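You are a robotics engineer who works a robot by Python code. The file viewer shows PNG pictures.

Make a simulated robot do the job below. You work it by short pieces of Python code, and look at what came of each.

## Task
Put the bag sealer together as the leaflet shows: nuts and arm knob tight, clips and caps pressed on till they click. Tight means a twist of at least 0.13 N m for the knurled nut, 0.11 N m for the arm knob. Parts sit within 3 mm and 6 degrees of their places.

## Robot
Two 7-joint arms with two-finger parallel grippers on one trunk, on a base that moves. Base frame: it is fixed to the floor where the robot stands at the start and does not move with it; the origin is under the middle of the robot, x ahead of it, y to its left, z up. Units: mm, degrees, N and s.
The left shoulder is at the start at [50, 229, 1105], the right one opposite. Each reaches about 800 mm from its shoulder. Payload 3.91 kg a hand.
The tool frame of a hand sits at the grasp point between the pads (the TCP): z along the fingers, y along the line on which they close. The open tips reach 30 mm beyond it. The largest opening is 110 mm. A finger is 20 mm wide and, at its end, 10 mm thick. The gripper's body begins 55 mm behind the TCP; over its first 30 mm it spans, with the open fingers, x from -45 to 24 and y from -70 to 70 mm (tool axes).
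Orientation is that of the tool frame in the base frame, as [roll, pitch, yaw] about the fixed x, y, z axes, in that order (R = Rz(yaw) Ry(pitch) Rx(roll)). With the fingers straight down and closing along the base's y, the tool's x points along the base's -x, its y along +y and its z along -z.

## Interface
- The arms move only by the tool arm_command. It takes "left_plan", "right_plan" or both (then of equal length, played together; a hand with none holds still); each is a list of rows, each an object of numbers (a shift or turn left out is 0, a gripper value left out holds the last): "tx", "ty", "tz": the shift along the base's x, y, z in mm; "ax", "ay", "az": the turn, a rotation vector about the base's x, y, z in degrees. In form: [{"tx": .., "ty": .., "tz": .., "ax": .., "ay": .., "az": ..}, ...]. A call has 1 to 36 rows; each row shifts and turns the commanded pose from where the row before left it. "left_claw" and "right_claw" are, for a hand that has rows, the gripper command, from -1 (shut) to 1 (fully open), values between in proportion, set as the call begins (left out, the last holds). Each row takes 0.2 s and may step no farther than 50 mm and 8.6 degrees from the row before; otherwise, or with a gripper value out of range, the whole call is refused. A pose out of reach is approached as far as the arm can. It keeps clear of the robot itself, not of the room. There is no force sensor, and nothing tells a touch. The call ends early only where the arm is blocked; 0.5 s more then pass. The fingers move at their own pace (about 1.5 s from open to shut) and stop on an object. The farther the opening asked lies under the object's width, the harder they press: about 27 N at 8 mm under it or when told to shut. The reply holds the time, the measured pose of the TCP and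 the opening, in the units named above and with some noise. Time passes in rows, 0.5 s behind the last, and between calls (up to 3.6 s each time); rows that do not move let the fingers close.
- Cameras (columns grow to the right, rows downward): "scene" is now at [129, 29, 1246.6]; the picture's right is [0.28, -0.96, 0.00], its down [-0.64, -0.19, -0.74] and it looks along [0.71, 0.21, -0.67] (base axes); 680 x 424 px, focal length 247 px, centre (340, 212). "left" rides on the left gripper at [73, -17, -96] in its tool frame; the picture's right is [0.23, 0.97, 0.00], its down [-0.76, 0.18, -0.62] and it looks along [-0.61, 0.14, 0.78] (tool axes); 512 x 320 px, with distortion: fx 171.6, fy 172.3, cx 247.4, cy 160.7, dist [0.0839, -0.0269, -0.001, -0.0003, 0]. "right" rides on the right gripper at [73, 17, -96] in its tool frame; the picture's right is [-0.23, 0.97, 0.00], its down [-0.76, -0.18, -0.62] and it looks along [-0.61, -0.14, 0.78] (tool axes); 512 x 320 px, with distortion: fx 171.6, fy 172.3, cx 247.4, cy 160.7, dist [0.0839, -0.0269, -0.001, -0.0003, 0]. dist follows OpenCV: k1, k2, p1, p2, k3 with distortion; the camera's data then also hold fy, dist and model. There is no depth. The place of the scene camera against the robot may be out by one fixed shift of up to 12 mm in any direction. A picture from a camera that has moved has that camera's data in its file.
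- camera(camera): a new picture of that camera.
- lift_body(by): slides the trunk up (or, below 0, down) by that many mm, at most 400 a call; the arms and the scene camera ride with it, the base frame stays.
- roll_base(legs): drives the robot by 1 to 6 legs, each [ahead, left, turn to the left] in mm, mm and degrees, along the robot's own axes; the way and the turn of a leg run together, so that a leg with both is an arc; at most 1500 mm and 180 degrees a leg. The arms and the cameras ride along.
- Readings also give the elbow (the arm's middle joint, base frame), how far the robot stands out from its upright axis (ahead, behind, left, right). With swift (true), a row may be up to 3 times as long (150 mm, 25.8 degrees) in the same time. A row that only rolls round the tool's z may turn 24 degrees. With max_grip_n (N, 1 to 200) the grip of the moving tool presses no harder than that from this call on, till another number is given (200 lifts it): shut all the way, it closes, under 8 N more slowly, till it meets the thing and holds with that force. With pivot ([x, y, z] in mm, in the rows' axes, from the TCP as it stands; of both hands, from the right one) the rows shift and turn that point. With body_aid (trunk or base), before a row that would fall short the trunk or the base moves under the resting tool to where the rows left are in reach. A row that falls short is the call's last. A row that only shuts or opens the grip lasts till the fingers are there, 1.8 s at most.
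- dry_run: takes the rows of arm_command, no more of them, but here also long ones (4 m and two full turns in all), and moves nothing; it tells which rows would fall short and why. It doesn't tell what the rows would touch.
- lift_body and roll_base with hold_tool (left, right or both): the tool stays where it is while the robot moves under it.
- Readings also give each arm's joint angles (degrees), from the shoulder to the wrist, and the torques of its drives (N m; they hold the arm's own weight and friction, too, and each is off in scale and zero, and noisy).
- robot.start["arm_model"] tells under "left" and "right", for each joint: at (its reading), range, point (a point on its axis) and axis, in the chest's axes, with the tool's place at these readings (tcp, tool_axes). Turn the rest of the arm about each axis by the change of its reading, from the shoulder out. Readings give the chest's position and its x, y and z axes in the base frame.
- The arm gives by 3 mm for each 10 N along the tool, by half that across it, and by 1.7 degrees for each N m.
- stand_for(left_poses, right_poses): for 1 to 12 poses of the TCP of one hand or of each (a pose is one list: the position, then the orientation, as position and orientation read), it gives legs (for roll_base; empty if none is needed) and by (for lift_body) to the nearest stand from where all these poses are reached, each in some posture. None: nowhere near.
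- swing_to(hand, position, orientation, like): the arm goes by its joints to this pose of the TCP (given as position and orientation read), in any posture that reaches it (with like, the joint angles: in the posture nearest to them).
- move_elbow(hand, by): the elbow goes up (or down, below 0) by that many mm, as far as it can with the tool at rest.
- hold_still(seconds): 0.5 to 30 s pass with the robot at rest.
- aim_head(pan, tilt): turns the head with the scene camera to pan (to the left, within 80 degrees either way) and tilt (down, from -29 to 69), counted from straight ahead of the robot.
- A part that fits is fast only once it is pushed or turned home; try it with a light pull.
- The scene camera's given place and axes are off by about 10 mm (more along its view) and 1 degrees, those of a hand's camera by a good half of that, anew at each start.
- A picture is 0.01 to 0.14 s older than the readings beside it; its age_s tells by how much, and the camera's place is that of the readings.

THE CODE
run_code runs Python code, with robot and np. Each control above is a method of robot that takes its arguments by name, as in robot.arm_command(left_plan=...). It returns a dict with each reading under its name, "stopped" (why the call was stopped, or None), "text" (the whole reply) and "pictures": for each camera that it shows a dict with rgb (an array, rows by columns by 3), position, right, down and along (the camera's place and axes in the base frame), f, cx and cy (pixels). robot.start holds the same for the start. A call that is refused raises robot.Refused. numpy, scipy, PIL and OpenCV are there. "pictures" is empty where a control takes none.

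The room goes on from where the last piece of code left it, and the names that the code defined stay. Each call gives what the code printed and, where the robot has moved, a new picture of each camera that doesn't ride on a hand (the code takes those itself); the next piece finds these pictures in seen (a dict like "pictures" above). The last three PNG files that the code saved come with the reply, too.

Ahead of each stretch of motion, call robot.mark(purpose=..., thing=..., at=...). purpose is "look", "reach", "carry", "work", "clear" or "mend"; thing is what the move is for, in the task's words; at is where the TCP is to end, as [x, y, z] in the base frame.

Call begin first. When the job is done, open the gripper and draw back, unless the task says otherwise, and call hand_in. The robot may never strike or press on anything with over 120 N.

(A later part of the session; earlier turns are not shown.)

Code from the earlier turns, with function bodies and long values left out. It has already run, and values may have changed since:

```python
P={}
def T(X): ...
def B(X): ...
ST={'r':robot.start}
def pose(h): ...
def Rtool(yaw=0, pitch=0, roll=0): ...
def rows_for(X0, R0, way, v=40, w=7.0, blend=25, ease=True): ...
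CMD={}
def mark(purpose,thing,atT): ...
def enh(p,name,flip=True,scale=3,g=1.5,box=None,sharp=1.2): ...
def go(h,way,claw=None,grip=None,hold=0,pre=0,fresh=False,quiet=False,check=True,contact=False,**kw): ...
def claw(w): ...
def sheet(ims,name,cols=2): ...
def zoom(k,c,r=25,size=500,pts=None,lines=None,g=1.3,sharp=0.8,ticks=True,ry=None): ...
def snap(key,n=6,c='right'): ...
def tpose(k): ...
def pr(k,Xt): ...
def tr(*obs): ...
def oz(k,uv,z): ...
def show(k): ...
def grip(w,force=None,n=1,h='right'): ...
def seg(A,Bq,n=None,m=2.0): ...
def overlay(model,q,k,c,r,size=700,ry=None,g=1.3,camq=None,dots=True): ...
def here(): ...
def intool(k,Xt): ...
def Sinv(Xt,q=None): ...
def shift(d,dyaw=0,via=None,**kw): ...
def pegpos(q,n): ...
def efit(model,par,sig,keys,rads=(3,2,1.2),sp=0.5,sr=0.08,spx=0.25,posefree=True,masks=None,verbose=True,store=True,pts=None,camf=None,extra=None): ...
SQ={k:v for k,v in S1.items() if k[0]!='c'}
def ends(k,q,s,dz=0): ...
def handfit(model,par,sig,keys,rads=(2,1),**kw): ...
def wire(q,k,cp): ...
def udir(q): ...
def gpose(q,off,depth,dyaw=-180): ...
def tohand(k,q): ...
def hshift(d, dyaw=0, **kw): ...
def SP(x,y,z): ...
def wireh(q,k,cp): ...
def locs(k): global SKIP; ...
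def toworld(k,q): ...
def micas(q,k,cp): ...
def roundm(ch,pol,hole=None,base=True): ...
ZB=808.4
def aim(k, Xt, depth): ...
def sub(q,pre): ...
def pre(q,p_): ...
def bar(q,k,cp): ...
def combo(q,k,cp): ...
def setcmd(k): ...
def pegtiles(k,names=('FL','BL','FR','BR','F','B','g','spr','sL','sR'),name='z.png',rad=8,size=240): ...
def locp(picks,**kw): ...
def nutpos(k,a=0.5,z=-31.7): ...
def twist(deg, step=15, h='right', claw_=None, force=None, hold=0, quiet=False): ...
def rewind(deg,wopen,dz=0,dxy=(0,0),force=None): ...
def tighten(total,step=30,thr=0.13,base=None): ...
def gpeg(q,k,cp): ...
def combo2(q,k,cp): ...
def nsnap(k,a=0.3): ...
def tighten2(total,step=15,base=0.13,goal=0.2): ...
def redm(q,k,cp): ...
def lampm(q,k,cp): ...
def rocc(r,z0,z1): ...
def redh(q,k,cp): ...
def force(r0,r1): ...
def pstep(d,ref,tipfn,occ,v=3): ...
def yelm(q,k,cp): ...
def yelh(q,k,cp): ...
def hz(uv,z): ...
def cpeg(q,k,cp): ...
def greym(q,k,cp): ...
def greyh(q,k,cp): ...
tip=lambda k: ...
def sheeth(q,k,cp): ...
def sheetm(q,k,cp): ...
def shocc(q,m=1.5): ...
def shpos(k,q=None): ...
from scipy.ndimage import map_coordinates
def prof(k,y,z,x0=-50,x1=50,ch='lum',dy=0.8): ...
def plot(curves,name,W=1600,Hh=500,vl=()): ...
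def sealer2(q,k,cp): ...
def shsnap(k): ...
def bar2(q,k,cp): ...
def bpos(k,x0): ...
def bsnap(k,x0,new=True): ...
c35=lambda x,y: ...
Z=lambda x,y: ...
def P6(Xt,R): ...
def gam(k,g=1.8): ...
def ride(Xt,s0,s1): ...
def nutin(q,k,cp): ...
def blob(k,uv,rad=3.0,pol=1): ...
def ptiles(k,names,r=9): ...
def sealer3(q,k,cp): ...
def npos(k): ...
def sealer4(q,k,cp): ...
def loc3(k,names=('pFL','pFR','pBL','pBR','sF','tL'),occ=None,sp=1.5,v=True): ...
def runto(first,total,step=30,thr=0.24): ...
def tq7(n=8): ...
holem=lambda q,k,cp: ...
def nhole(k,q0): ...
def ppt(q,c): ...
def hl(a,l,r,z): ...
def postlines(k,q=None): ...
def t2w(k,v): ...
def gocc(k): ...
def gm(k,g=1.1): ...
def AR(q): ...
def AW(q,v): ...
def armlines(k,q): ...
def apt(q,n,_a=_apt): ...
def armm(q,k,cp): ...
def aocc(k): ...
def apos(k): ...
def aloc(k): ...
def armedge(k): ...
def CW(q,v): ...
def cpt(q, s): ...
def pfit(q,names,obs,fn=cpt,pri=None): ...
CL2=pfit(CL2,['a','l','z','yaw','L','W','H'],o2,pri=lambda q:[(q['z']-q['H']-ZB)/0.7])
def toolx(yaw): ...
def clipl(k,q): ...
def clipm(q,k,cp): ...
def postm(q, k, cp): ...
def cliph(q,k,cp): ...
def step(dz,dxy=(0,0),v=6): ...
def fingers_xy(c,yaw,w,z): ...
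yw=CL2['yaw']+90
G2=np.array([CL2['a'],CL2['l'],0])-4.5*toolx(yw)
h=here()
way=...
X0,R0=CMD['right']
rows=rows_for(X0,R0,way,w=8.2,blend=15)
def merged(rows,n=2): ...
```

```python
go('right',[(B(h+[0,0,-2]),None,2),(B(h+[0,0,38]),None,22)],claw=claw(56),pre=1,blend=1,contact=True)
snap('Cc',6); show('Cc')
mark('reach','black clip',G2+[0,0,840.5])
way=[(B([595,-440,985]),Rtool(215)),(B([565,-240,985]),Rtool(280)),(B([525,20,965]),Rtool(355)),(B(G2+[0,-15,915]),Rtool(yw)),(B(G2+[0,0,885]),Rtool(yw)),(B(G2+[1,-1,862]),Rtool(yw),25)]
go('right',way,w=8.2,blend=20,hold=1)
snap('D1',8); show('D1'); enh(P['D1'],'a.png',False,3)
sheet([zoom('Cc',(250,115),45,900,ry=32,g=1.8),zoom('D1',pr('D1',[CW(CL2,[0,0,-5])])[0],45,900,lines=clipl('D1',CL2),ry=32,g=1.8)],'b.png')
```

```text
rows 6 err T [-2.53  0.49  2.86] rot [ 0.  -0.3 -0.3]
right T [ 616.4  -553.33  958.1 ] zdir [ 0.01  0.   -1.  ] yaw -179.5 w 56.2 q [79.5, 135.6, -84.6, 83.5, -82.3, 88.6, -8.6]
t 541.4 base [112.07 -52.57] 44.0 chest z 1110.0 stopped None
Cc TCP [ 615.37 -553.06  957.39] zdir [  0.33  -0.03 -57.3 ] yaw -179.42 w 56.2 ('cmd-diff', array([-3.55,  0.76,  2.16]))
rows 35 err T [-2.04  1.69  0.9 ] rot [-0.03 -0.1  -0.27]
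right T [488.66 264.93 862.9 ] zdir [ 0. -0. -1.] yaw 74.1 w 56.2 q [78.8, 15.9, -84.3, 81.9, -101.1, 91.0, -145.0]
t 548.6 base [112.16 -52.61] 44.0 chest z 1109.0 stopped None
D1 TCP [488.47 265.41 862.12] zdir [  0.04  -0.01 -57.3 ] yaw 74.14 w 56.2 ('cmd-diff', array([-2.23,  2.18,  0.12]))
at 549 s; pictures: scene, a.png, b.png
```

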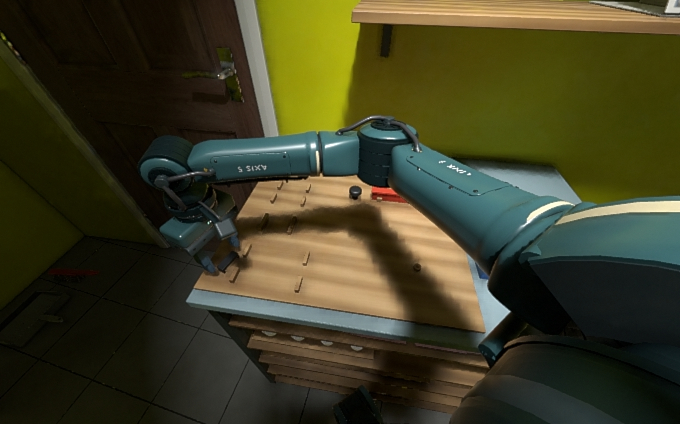

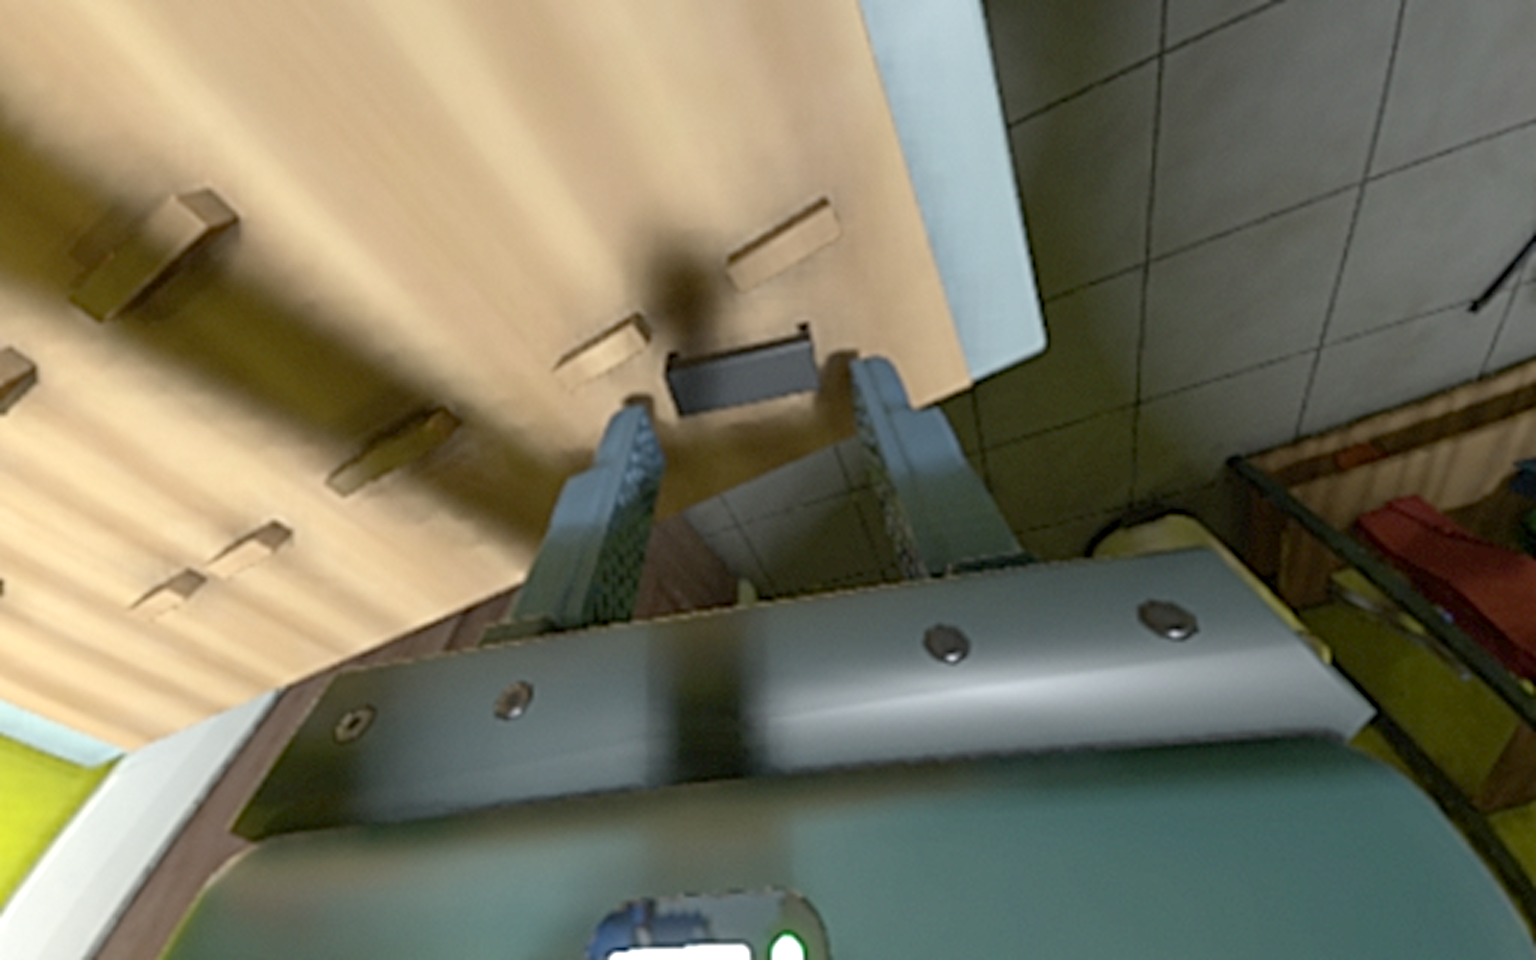

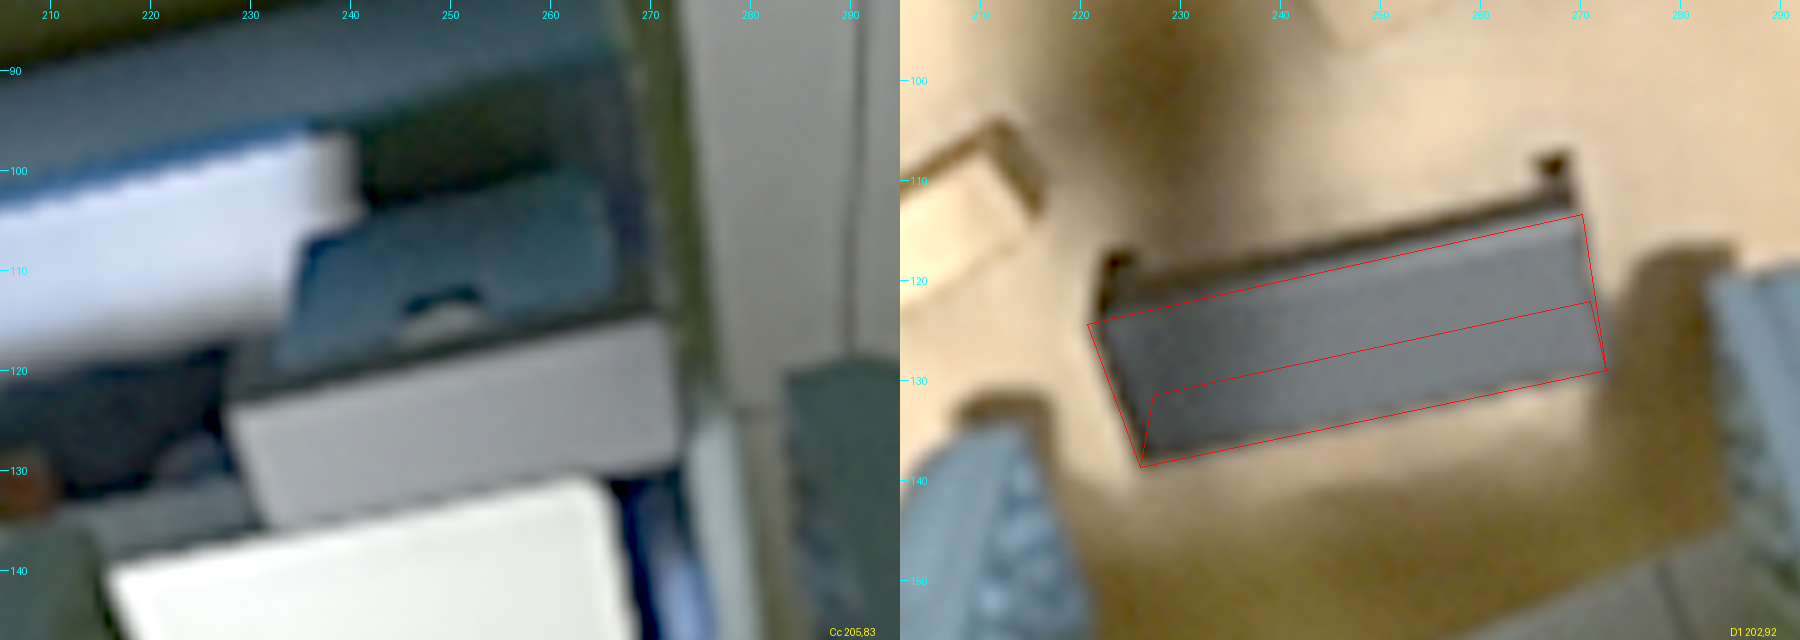

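```python
def clipm(q,k,cp):
    pt=lambda s:cpt(q,s); E=[]
    for a,b,n in(('--t','+-t',16),('+-t','++t',5),('++t','-+t',16),('-+t','--t',5)):
        A_,B_=pt(a),pt(b); d=B_-A_; out=np.array([d[1],-d[0],0]); facing=np.dot(cp-A_,out)>0
        E.append((seg(A_,B_,n,1.5),'b',1 if facing else -1))
    return E
q=efit(clipm,dict(CL2,z=822.2,L=43.8,W=15.2),dict(a=3,l=3,yaw=3,L=1,W=0.5),['D1'],posefree=False,rads=(2,1))
print(intool('D1',CW(q,[0,0,0])))
G2=np.array([q['a'],q['l'],0])-4.6*toolx(q['yaw']+90); print(G2)
sheet([overlay(clipm,q,'D1',(247,123),35,900,ry=22),zoom('D1',(240,115),60,900,ry=38,lines=[pr('D1',f) for z in(811,818.4) for f in fingers_xy(G2,q['yaw']+90,52,z)])],'b.png')
```

```text
a=488.39(0.08) l=259.60(0.05) yaw=-15.76(0.23) L=44.51(0.17) W=15.83(0.10)
  D1 38 med 0.09 in 1.00 
[ 5.61 -1.48 39.92]
[489.64 264.03   0.  ]
at 549 s; pictures: b.png
```

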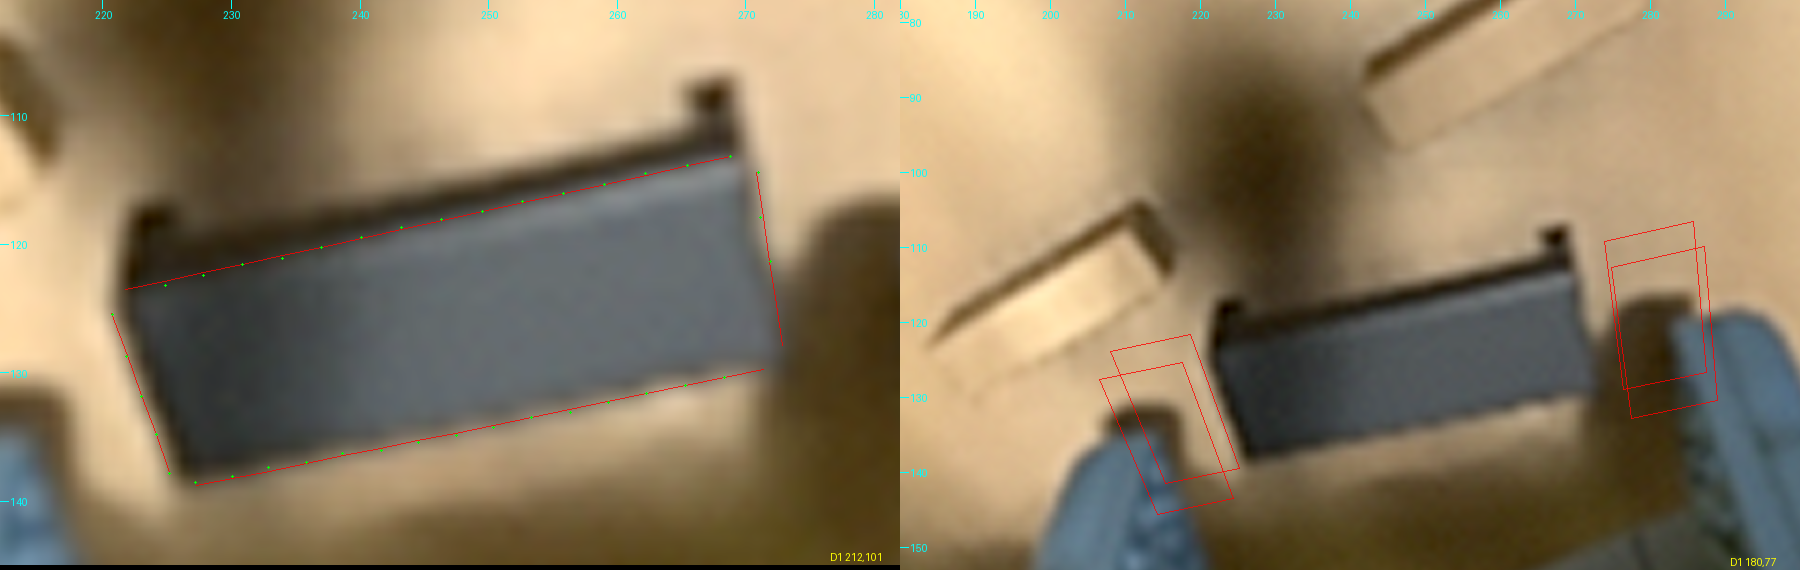

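```python
CL2=q; X=T(tpose('D1')[0]); d=G2-X; d[2]=-21.6; print(d)
shift(d,v=14,hold=1,claw=claw(52))
snap('D2',4); show('D2')
q3=efit(clipm,CL2,dict(a=3,l=3,yaw=3),['D2'],posefree=False,rads=(2,1)); it=intool('D2',CW(q3,[0,0,0])); print(it)
if abs(it[1])<1.6 and 3.3<it[0]<6.5:
    grip(0,200); snap('D3',6); show('D3')
sheet([zoom(k,(250,135),50,800,g=1.6) for k in('D2','D3') if k in P],'a.png')
```

```text
[  1.17  -1.38 -21.6 ]
rows 5 err T [-2.4   1.64  1.7 ] rot [ 0.07 -0.12 -0.27]
right T [489.47 263.5  842.1 ] zdir [ 0.  0. -1.] yaw 74.1 w 52.3 q [77.0, 16.1, -85.5, 81.5, -102.6, 89.0, -145.2]
t 549.7 base [112.07 -52.57] 44.0 chest z 1109.0 stopped None
D2 TCP [488.81 263.86 842.27] zdir [  0.1    0.05 -57.3 ] yaw 74.10 w 52.3 ('cmd-diff', array([-3.06,  2.01,  1.87]))
a=488.70(2.89) l=260.68(0.82) yaw=-15.78(0.29)
  D2 15 med 0.06 in 1.00 
[ 3.11 -0.74 20.07]
at 550 s; pictures: scene, a.png
```

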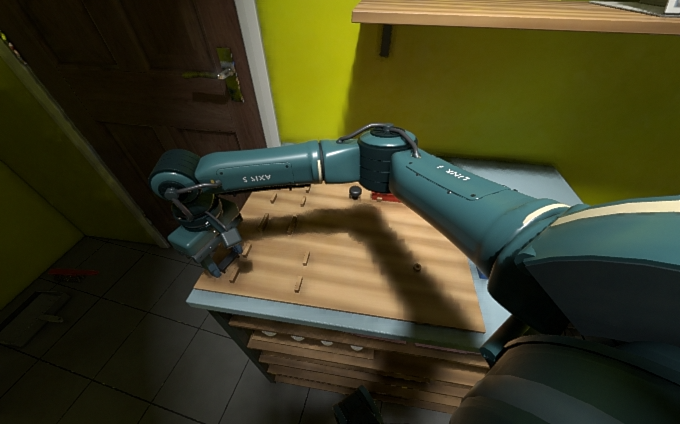

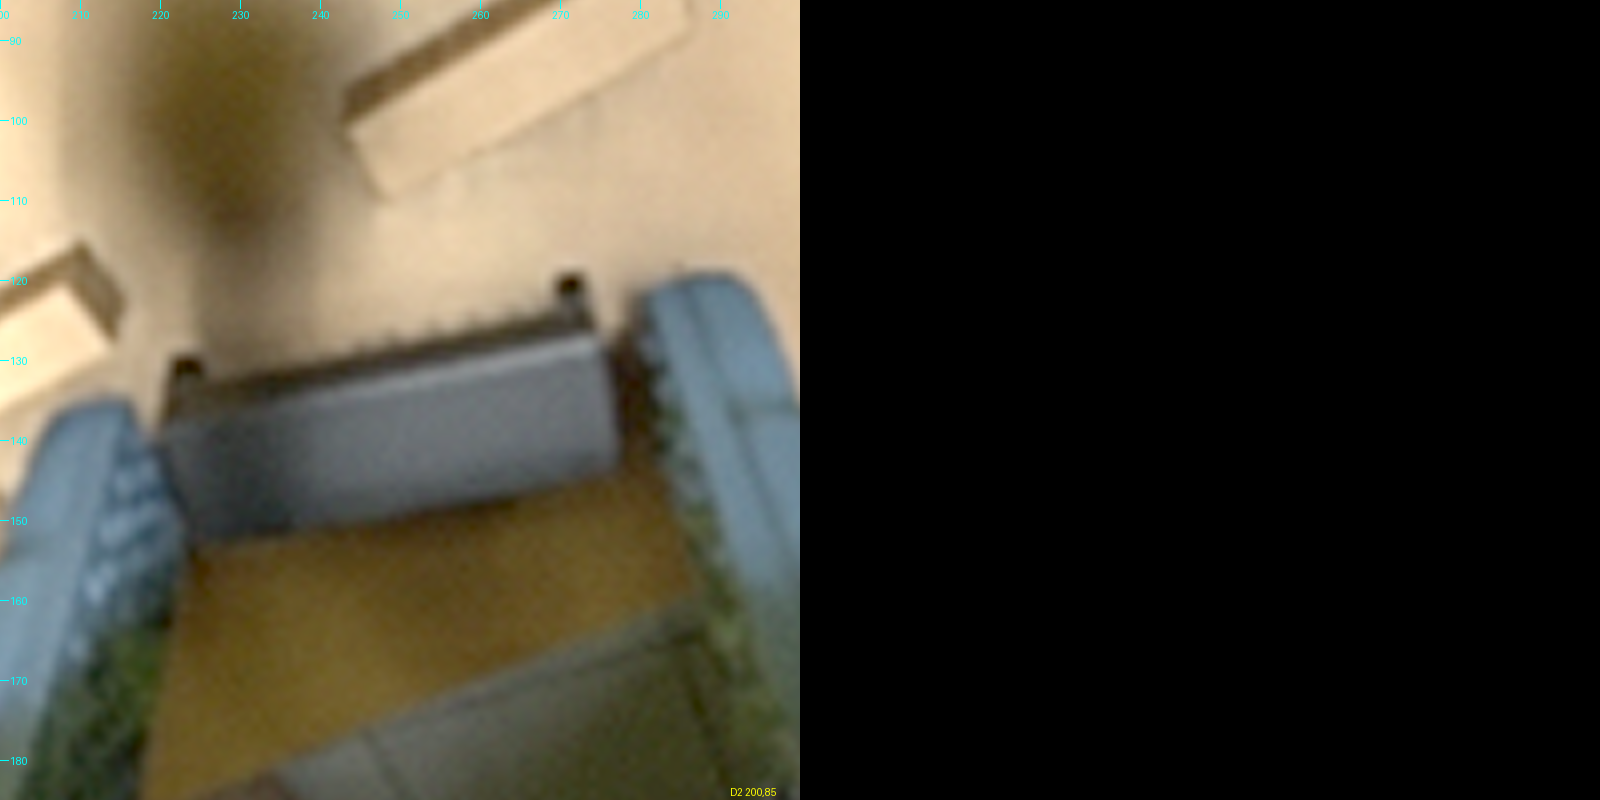

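```python
cs=np.array([intool('D2',oz('D2',uv,822.2)) for uv in[(220.5,138.8),(274.8,126.6),(277.5,143),(223.8,153.5)]]); print(cs,cs.mean(0))
```

```text
[[ 10.1  -22.12  20.09]
 [ 11.    21.55  20.03]
 [ -4.13  21.85  20.05]
 [ -4.36 -24.07  20.11]] [ 3.15 -0.7  20.07]
at 550 s; pictures: none, as the robot has not moved
```

```python
ty=np.array([-np.sin(np.radians(74.1)),np.cos(np.radians(74.1)),0])
shift(-1.5*toolx(74.1)-0.7*ty+[0,0,-0.9],v=6,hold=0,quiet=True)
grip(0,200); snap('D3',6); show('D3')
zoom('D3',(250,135),40,1000,ry=28,g=1.6).save('a.png')
```

```text
w 44.2 t 551.3 tq [16.52, -0.62, 8.64, -0.3, 0.07, 0.05, 0.1] None
D3 TCP [491.63 265.01 842.43] zdir [  0.13   0.1  -57.3 ] yaw 74.21 w 44.2 ('cmd-diff', array([-1.33,  1.91,  2.93]))
at 551 s; pictures: scene, a.png
```

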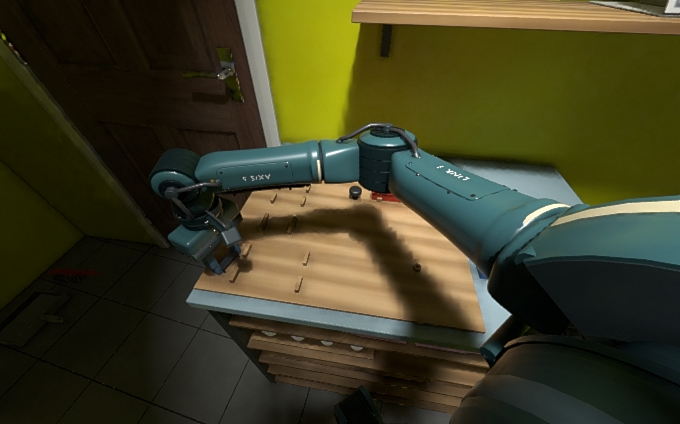

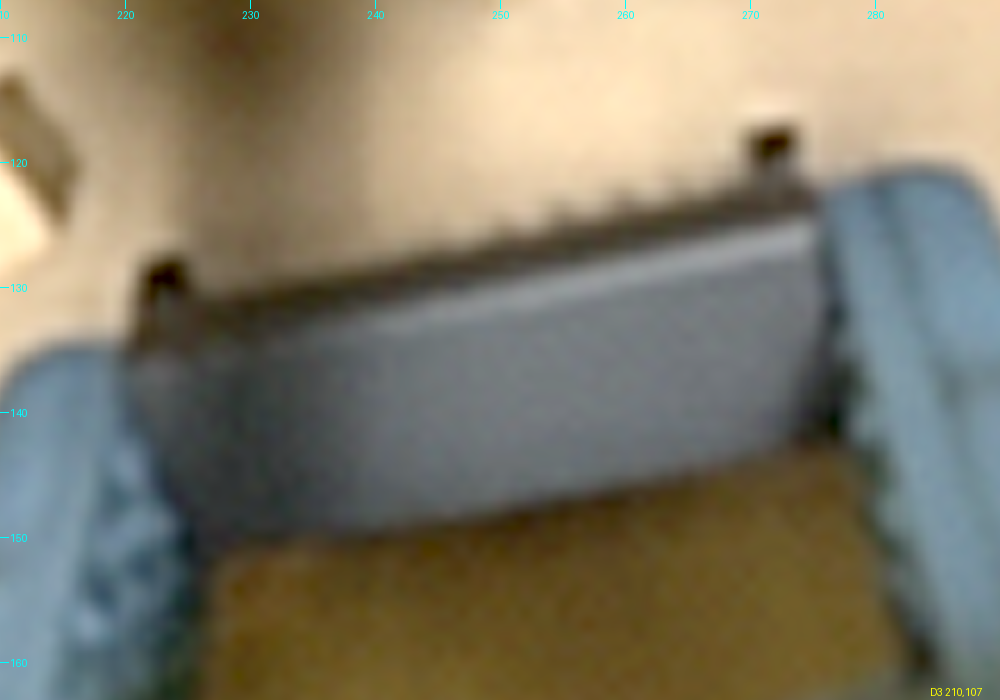

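```python
cs=np.array([intool('D3',oz('D3',uv,822.2)) for uv in[(220.7,136.3),(275.3,124.2),(278.2,141.7),(225.5,151.8)]]); print(cs,cs.mean(0)); CH2=cs.mean(0)
tgt=np.array([618.9-4.7-44.8-CH2[0],-554.4,930.5])
h=here()
way=[(B(h+[0,0,45]),None,30),(B([520,20,965]),Rtool(355)),(B([545,-240,985]),Rtool(280)),(B([560,-450,980]),Rtool(212)),(B(tgt+[0,0,28]),Rtool(180.8)),(B(tgt),Rtool(180.8),18)]
X0,R0=CMD['right']; rows=rows_for(X0,R0,way,w=8.3,blend=15); print(len(rows),max(np.linalg.norm([r['ax'],r['ay'],r['az']]) for r in rows))
d=robot.dry_run(right_plan=merged(rows))['text']; print(d)
if 'every row is in reach' in d:
    mark('carry','black clip',tgt+[0,0,-16])
    go('right',way,w=8.3,blend=15,hold=1 if len(rows)!=36 else 0)
    snap('D4',8); show('D4'); enh(P['D4'],'a.png',False,3)
    zoom('D4',(250,115),55,1100,lines=postlines('D4'),ry=42,g=1.7).save('b.png')
```

```text
[[ 12.16 -21.27  20.24]
 [ 12.82  22.16  20.16]
 [ -3.12  22.55  20.2 ]
 [ -3.09 -22.17  20.27]] [ 4.69  0.32 20.22]
36 8.100202202320162
every row is in reach
rows 36 err T [-3.16  1.86  1.7 ] rot [ 0.1  0.  -0.3]
right T [ 561.55 -552.54  932.2 ] zdir [-0.  0. -1.] yaw -179.5 w 44.2 q [88.2, 145.0, -88.0, 93.1, -88.3, 90.9, -8.5]
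t 558.9 base [112.11 -52.48] 44.0 chest z 1109.0 stopped None
D4 TCP [ 560.46 -552.54  931.84] zdir [  0.     0.11 -57.3 ] yaw -179.49 w 44.2 ('cmd-diff', array([-4.25,  1.86,  1.34]))
at 559 s; pictures: scene, a.png, b.png
```

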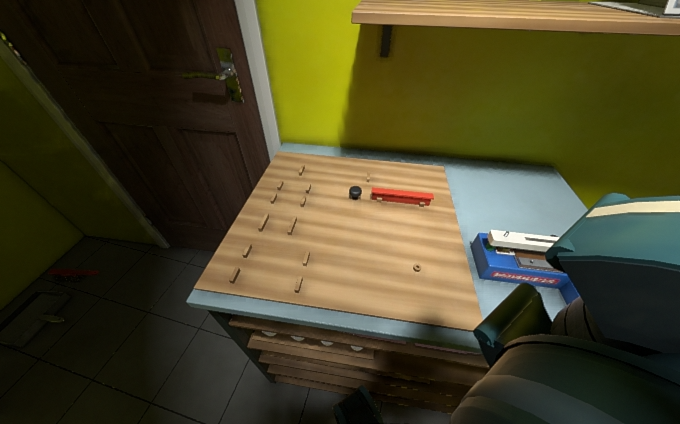

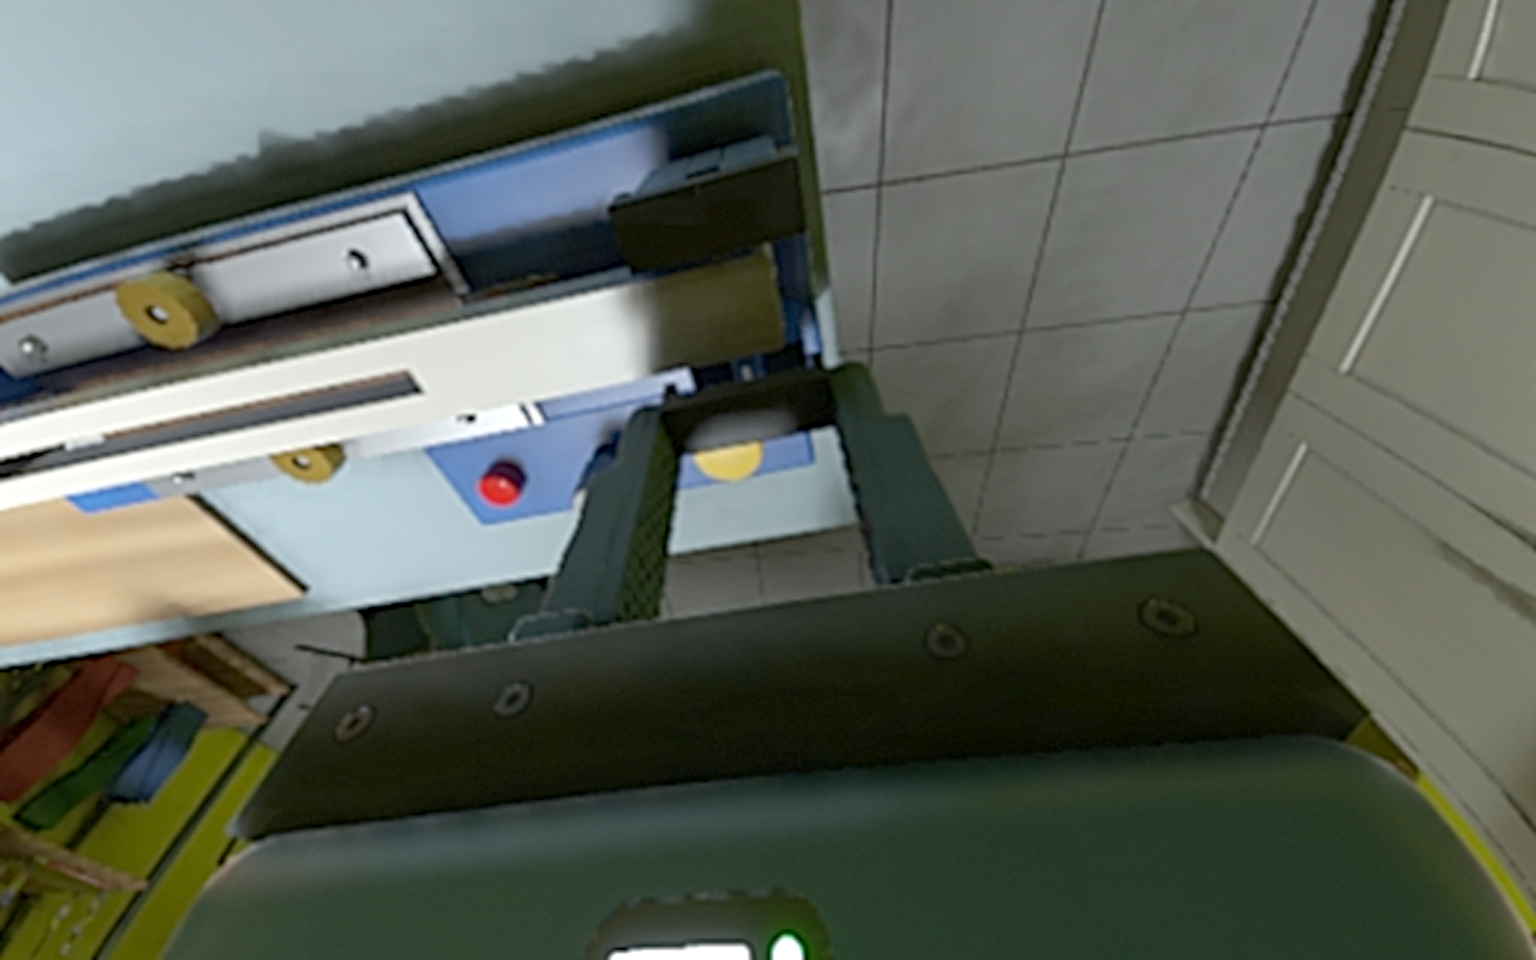

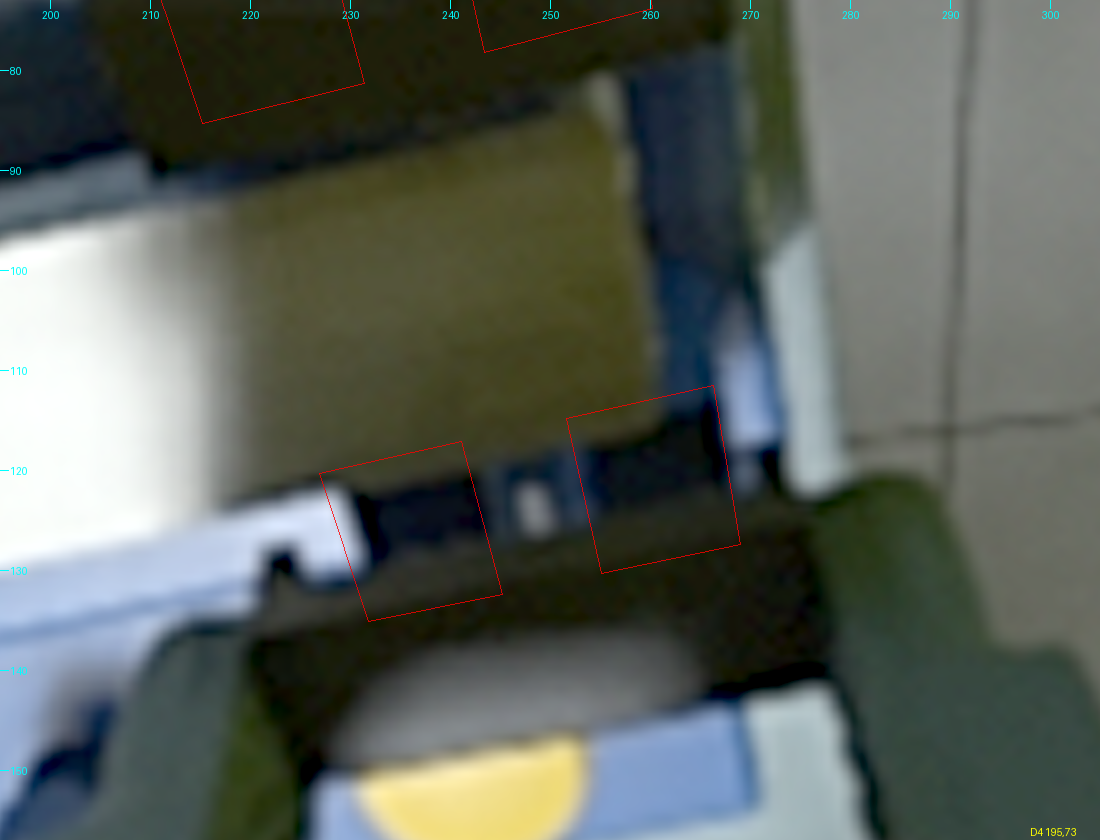

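```python
Z0=SQ['z'] if 'z' in SQ else 855.29
zoom('D4',(248,120),28,1400,ry=15,g=2.2).save('a.png')
def edge_x(k,y,x0,x1,ch=2):
    im=P[k]['rgb'][...,ch].astype(float); xs=np.arange(x0,x1,0.1); pf=map_coordinates(im,[np.full_like(xs,y),xs],order=3); g=np.gradient(pf); return xs[np.argmax(abs(g))]
def edge_y(k,x,y0,y1,ch=2):
    im=P[k]['rgb'][...,ch].astype(float); ys=np.arange(y0,y1,0.1); pf=map_coordinates(im,[ys,np.full_like(ys,x)],order=3); g=np.gradient(pf); return ys[np.argmax(abs(g))]
def frontpost(k,yl,yr,xa=(190,205)):
    o=[]
    for y in yl: uv=(edge_x(k,y,226,235),y); X=oz(k,uv,Z0+33.3); o.append(intool(k,X)); print('L',np.round(uv,1),Sinv(X),o[-1])
    for y in yr: uv=(edge_x(k,y,263.5,270),y); X=oz(k,uv,Z0+33.3); o.append(intool(k,X)); print('R',np.round(uv,1),Sinv(X),o[-1])
frontpost('D4',(124,126,128),(115,116))
for x in(185,205,225):
    y=edge_y('D4',x,120-0.2*(x-225)-3,120-0.2*(x-225)+6,1); X=oz('D4',(x,y),Z0+37); print('arm edge',x,y,Sinv(X),intool('D4',X))
X=oz('D4',(263.5,edge_y('D4',263.5,112,119)),Z0+33.3); print('inner',Sinv(X),intool('D4',X))
print(intool('D4',SP(-22.1,-168.9,33.3)))
for uv in[(203.3,69.5),(265.3,52.5),(268.3,77),(210.5,91)]: print(Sinv(oz('D4',uv,Z0+41)))
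```

```text
L [229.5 124. ] [ -18.02 -152.4    33.3 ] [ 10.01 -16.56  43.29]
L [230. 126.] [ -20.   -152.26   33.3 ] [  8.03 -16.69  43.29]
L [230.7 128. ] [ -22.06 -152.3    33.3 ] [  5.97 -16.64  43.29]
R [267.7 115. ] [ -17.44 -187.14   33.3 ] [10.65 18.19 43.22]
R [267.9 116. ] [ -18.38 -187.17   33.3 ] [ 9.71 18.22 43.22]
arm edge 185 131.69999999999962 [ -14.8  -112.16   37.  ] [ 13.16 -56.8   39.67]
arm edge 205 127.69999999999962 [ -14.94 -131.04   37.  ] [ 13.05 -37.92  39.63]
arm edge 225 122.79999999999967 [ -14.34 -149.75   37.  ] [ 13.68 -19.22  39.59]
inner [ -15.53 -183.78   33.3 ] [12.55 14.83 43.23]
[ 5.96 -0.04 43.25]
[  28.38 -148.53   41.  ]
[  28.41 -191.77   41.  ]
[  13.79 -191.59   41.  ]
[  14.16 -148.19   41.  ]
at 559 s; pictures: a.png
```

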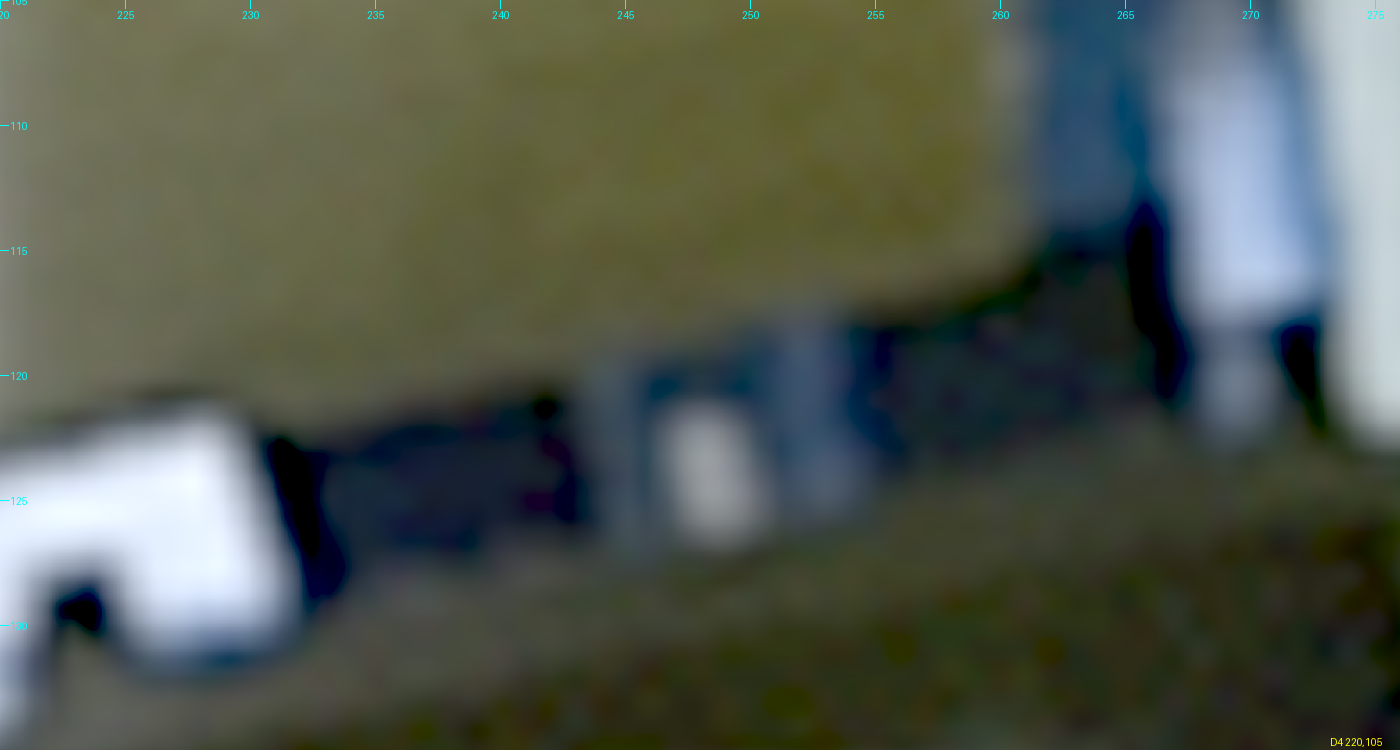

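```python
shift([-0.2,-0.8,-7.3],v=8,hold=1)
r0=ST['r']
snap('D5',8); show('D5')
for x in(185,205,222):
    y=edge_y('D5',x,126-0.2*(x-225)-4,126-0.2*(x-225)+6,1); X=oz('D5',(x,y),Z0+37); print('arm edge',x,y,Sinv(X),intool('D5',X))
for uv in[(0,0)]: pass
sheet([zoom('D5',(248,120),28,1400,ry=15,g=2.2),zoom('D5',(236,80),45,1400,ry=22,g=2.2)],'a.png',1)
```

```text
rows 3 err T [-1.62  1.22  2.4 ] rot [ 0.1  0.  -0.3]
right T [ 562.89 -553.98  925.6 ] zdir [-0.  0. -1.] yaw -179.5 w 44.2 q [88.7, 145.0, -88.6, 92.8, -88.8, 90.7, -8.7]
t 559.8 base [112.07 -52.57] 44.0 chest z 1105.6 stopped None
D5 TCP [ 561.81 -553.93  925.07] zdir [  0.01   0.09 -57.3 ] yaw -179.48 w 44.2 ('cmd-diff', array([-2.7 ,  1.27,  1.87]))
arm edge 185 135.2999999999997 [ -13.61 -115.55   37.  ] [ 13.03 -54.84  32.87]
arm edge 205 130.99999999999972 [ -13.43 -133.89   37.  ] [ 13.24 -36.5   32.84]
arm edge 222 130.09999999999957 [ -15.8  -148.29   37.  ] [ 10.89 -22.1   32.82]
at 560 s; pictures: scene, a.png
```

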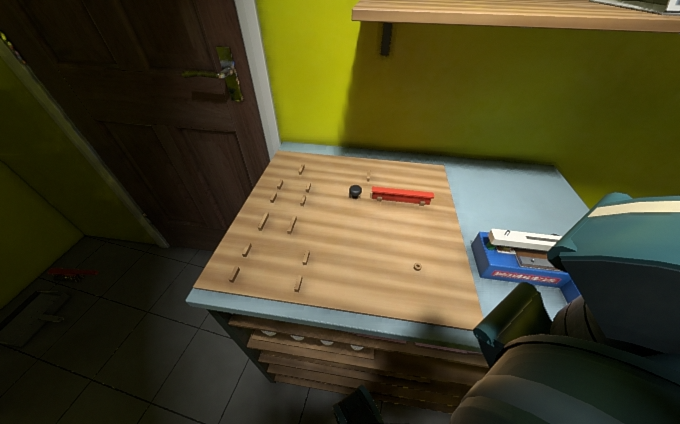

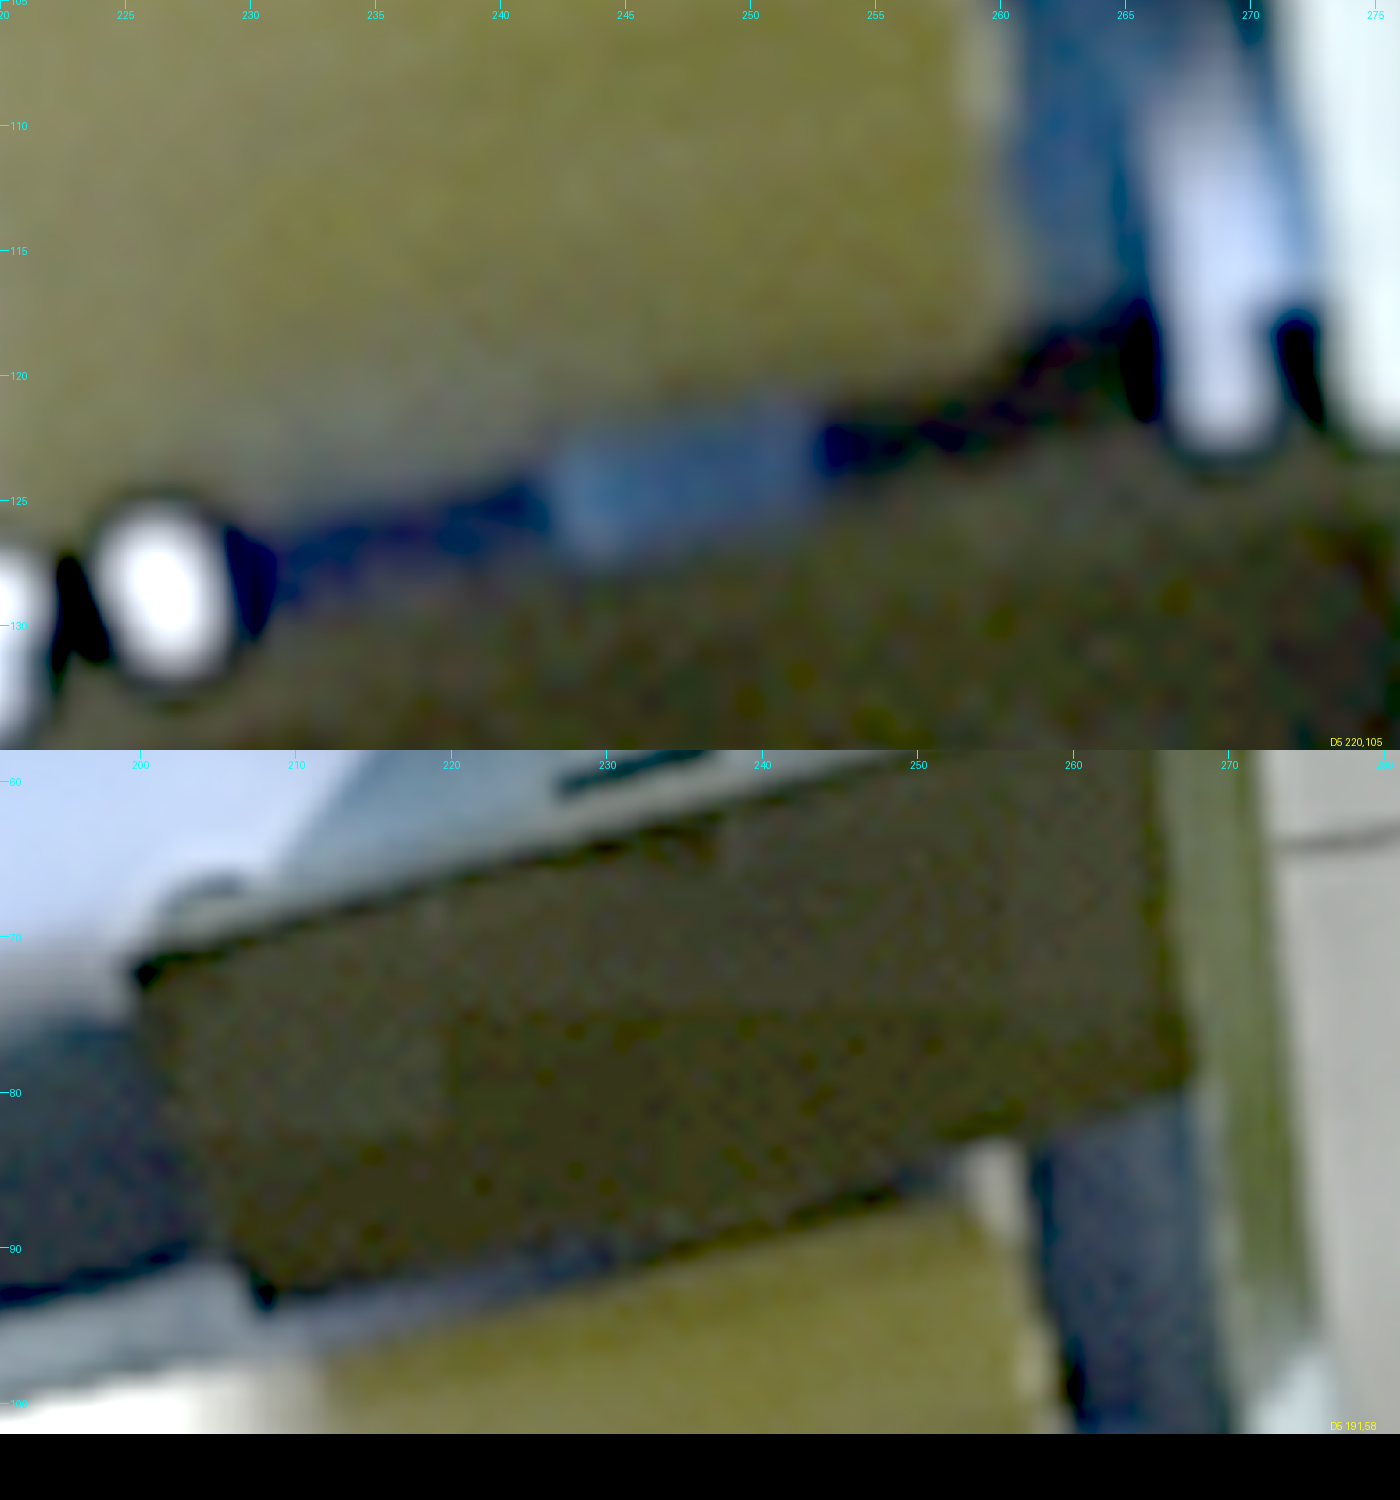

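```python
mark('work','black clip',here()+[0,0,-9])
F=step(-7); snap('D6',4); show('D6')
if F[2]>-6:
    F=step(-4); snap('D7',4); show('D7')
    if pose('right')[0][2]<919: F=step(-5); snap('D8',4); show('D8')
sheet([zoom(k,(248,122),40,900,ry=26,g=2) for k in('D5','D6','D7','D8') if k in P],'a.png',2)
```

```text
cmd z 916.2 TCP [ 562.58 -553.95  925.2 ] F [ -0.21   0.65 -20.11] w 44.2
D6 TCP [ 561.9  -554.13  925.41] zdir [  0.57   0.36 -57.3 ] yaw -179.49 w 44.2 ('cmd-diff', array([-2.61,  1.07,  9.21]))
at 561 s; pictures: scene, a.png
```

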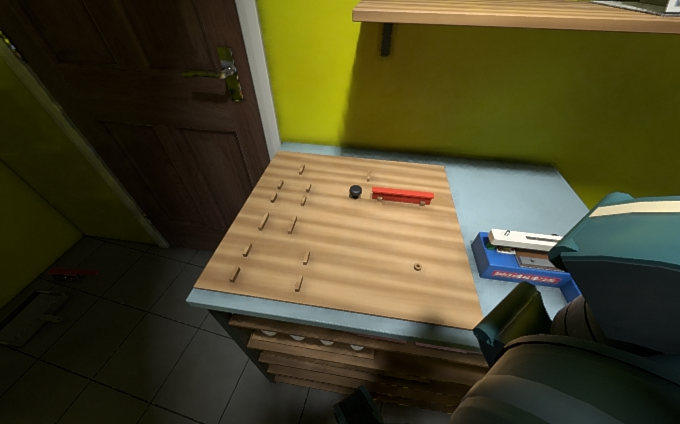

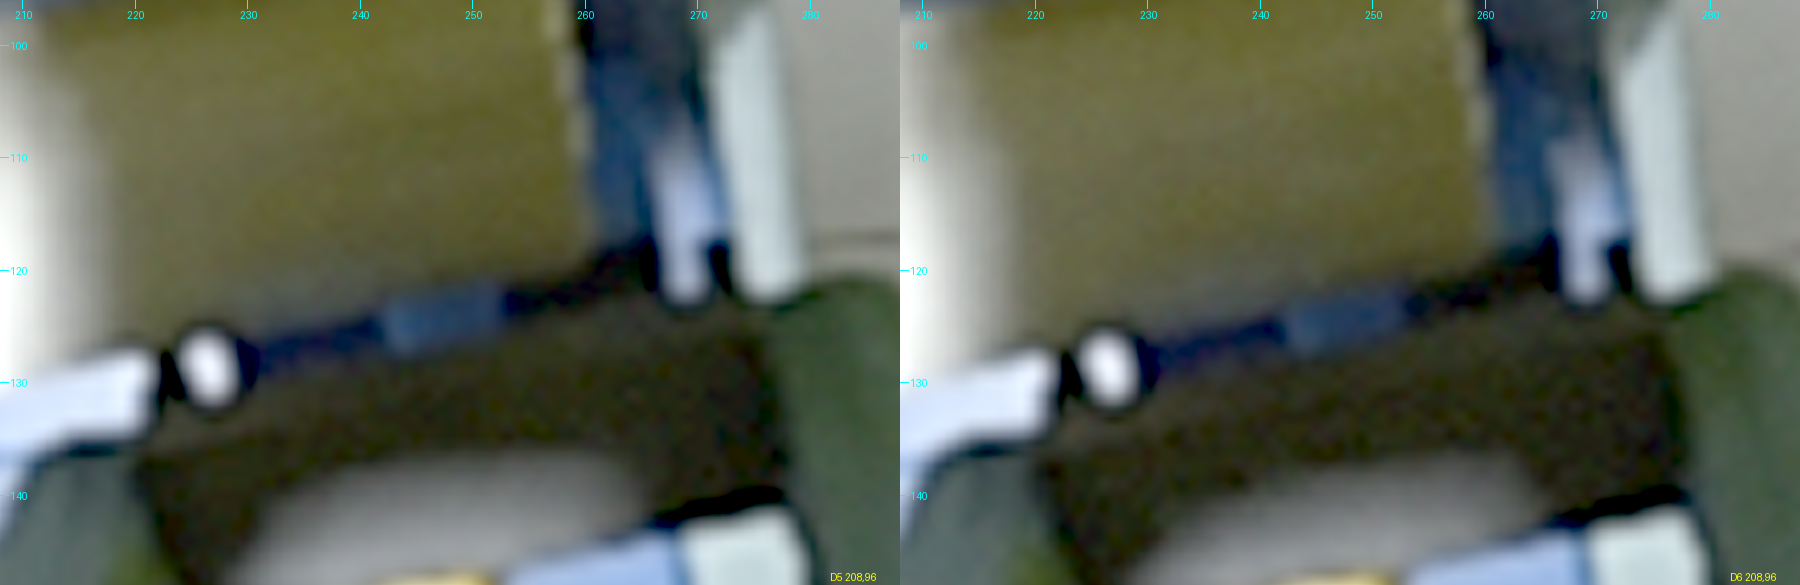

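```python
mark('mend','black clip',here()+[-1.3,0,0])
shift([-1.4,0,9.3],via=[0,0,8.5],v=7,hold=1,blend=1,contact=True)
r0=ST['r']; snap('D7',8); show('D7')
for x in(185,205):
    y=edge_y('D7',x,126-0.2*(x-225)-6,126-0.2*(x-225)+6,1); X=oz('D7',(x,y),Z0+36); print('arm edge',x,y,Sinv(X),intool('D7',X))
sheet([zoom(k,(248,122),40,900,ry=26,g=2) for k in('D6','D7')],'a.png',2)
```

```text
rows 4 err T [-1.67  0.1   3.2 ] rot [ 0.1  0.  -0.3]
right T [ 561.44 -555.1   928.7 ] zdir [-0.  0. -1.] yaw -179.5 w 44.2 q [88.3, 145.2, -88.3, 93.0, -88.4, 90.7, -8.8]
t 561.6 base [112.11 -52.48] 44.0 chest z 1105.3 stopped None
D7 TCP [ 560.32 -554.16  927.92] zdir [  0.01   0.05 -57.3 ] yaw -179.49 w 44.2 ('cmd-diff', array([-2.79,  1.04,  2.42]))
arm edge 185 132.79999999999973 [ -14.61 -114.88   36.  ] [ 13.51 -55.74  36.68]
arm edge 205 128.89999999999972 [ -14.83 -133.4    36.  ] [ 13.33 -37.22  36.67]
at 562 s; pictures: scene, a.png
```

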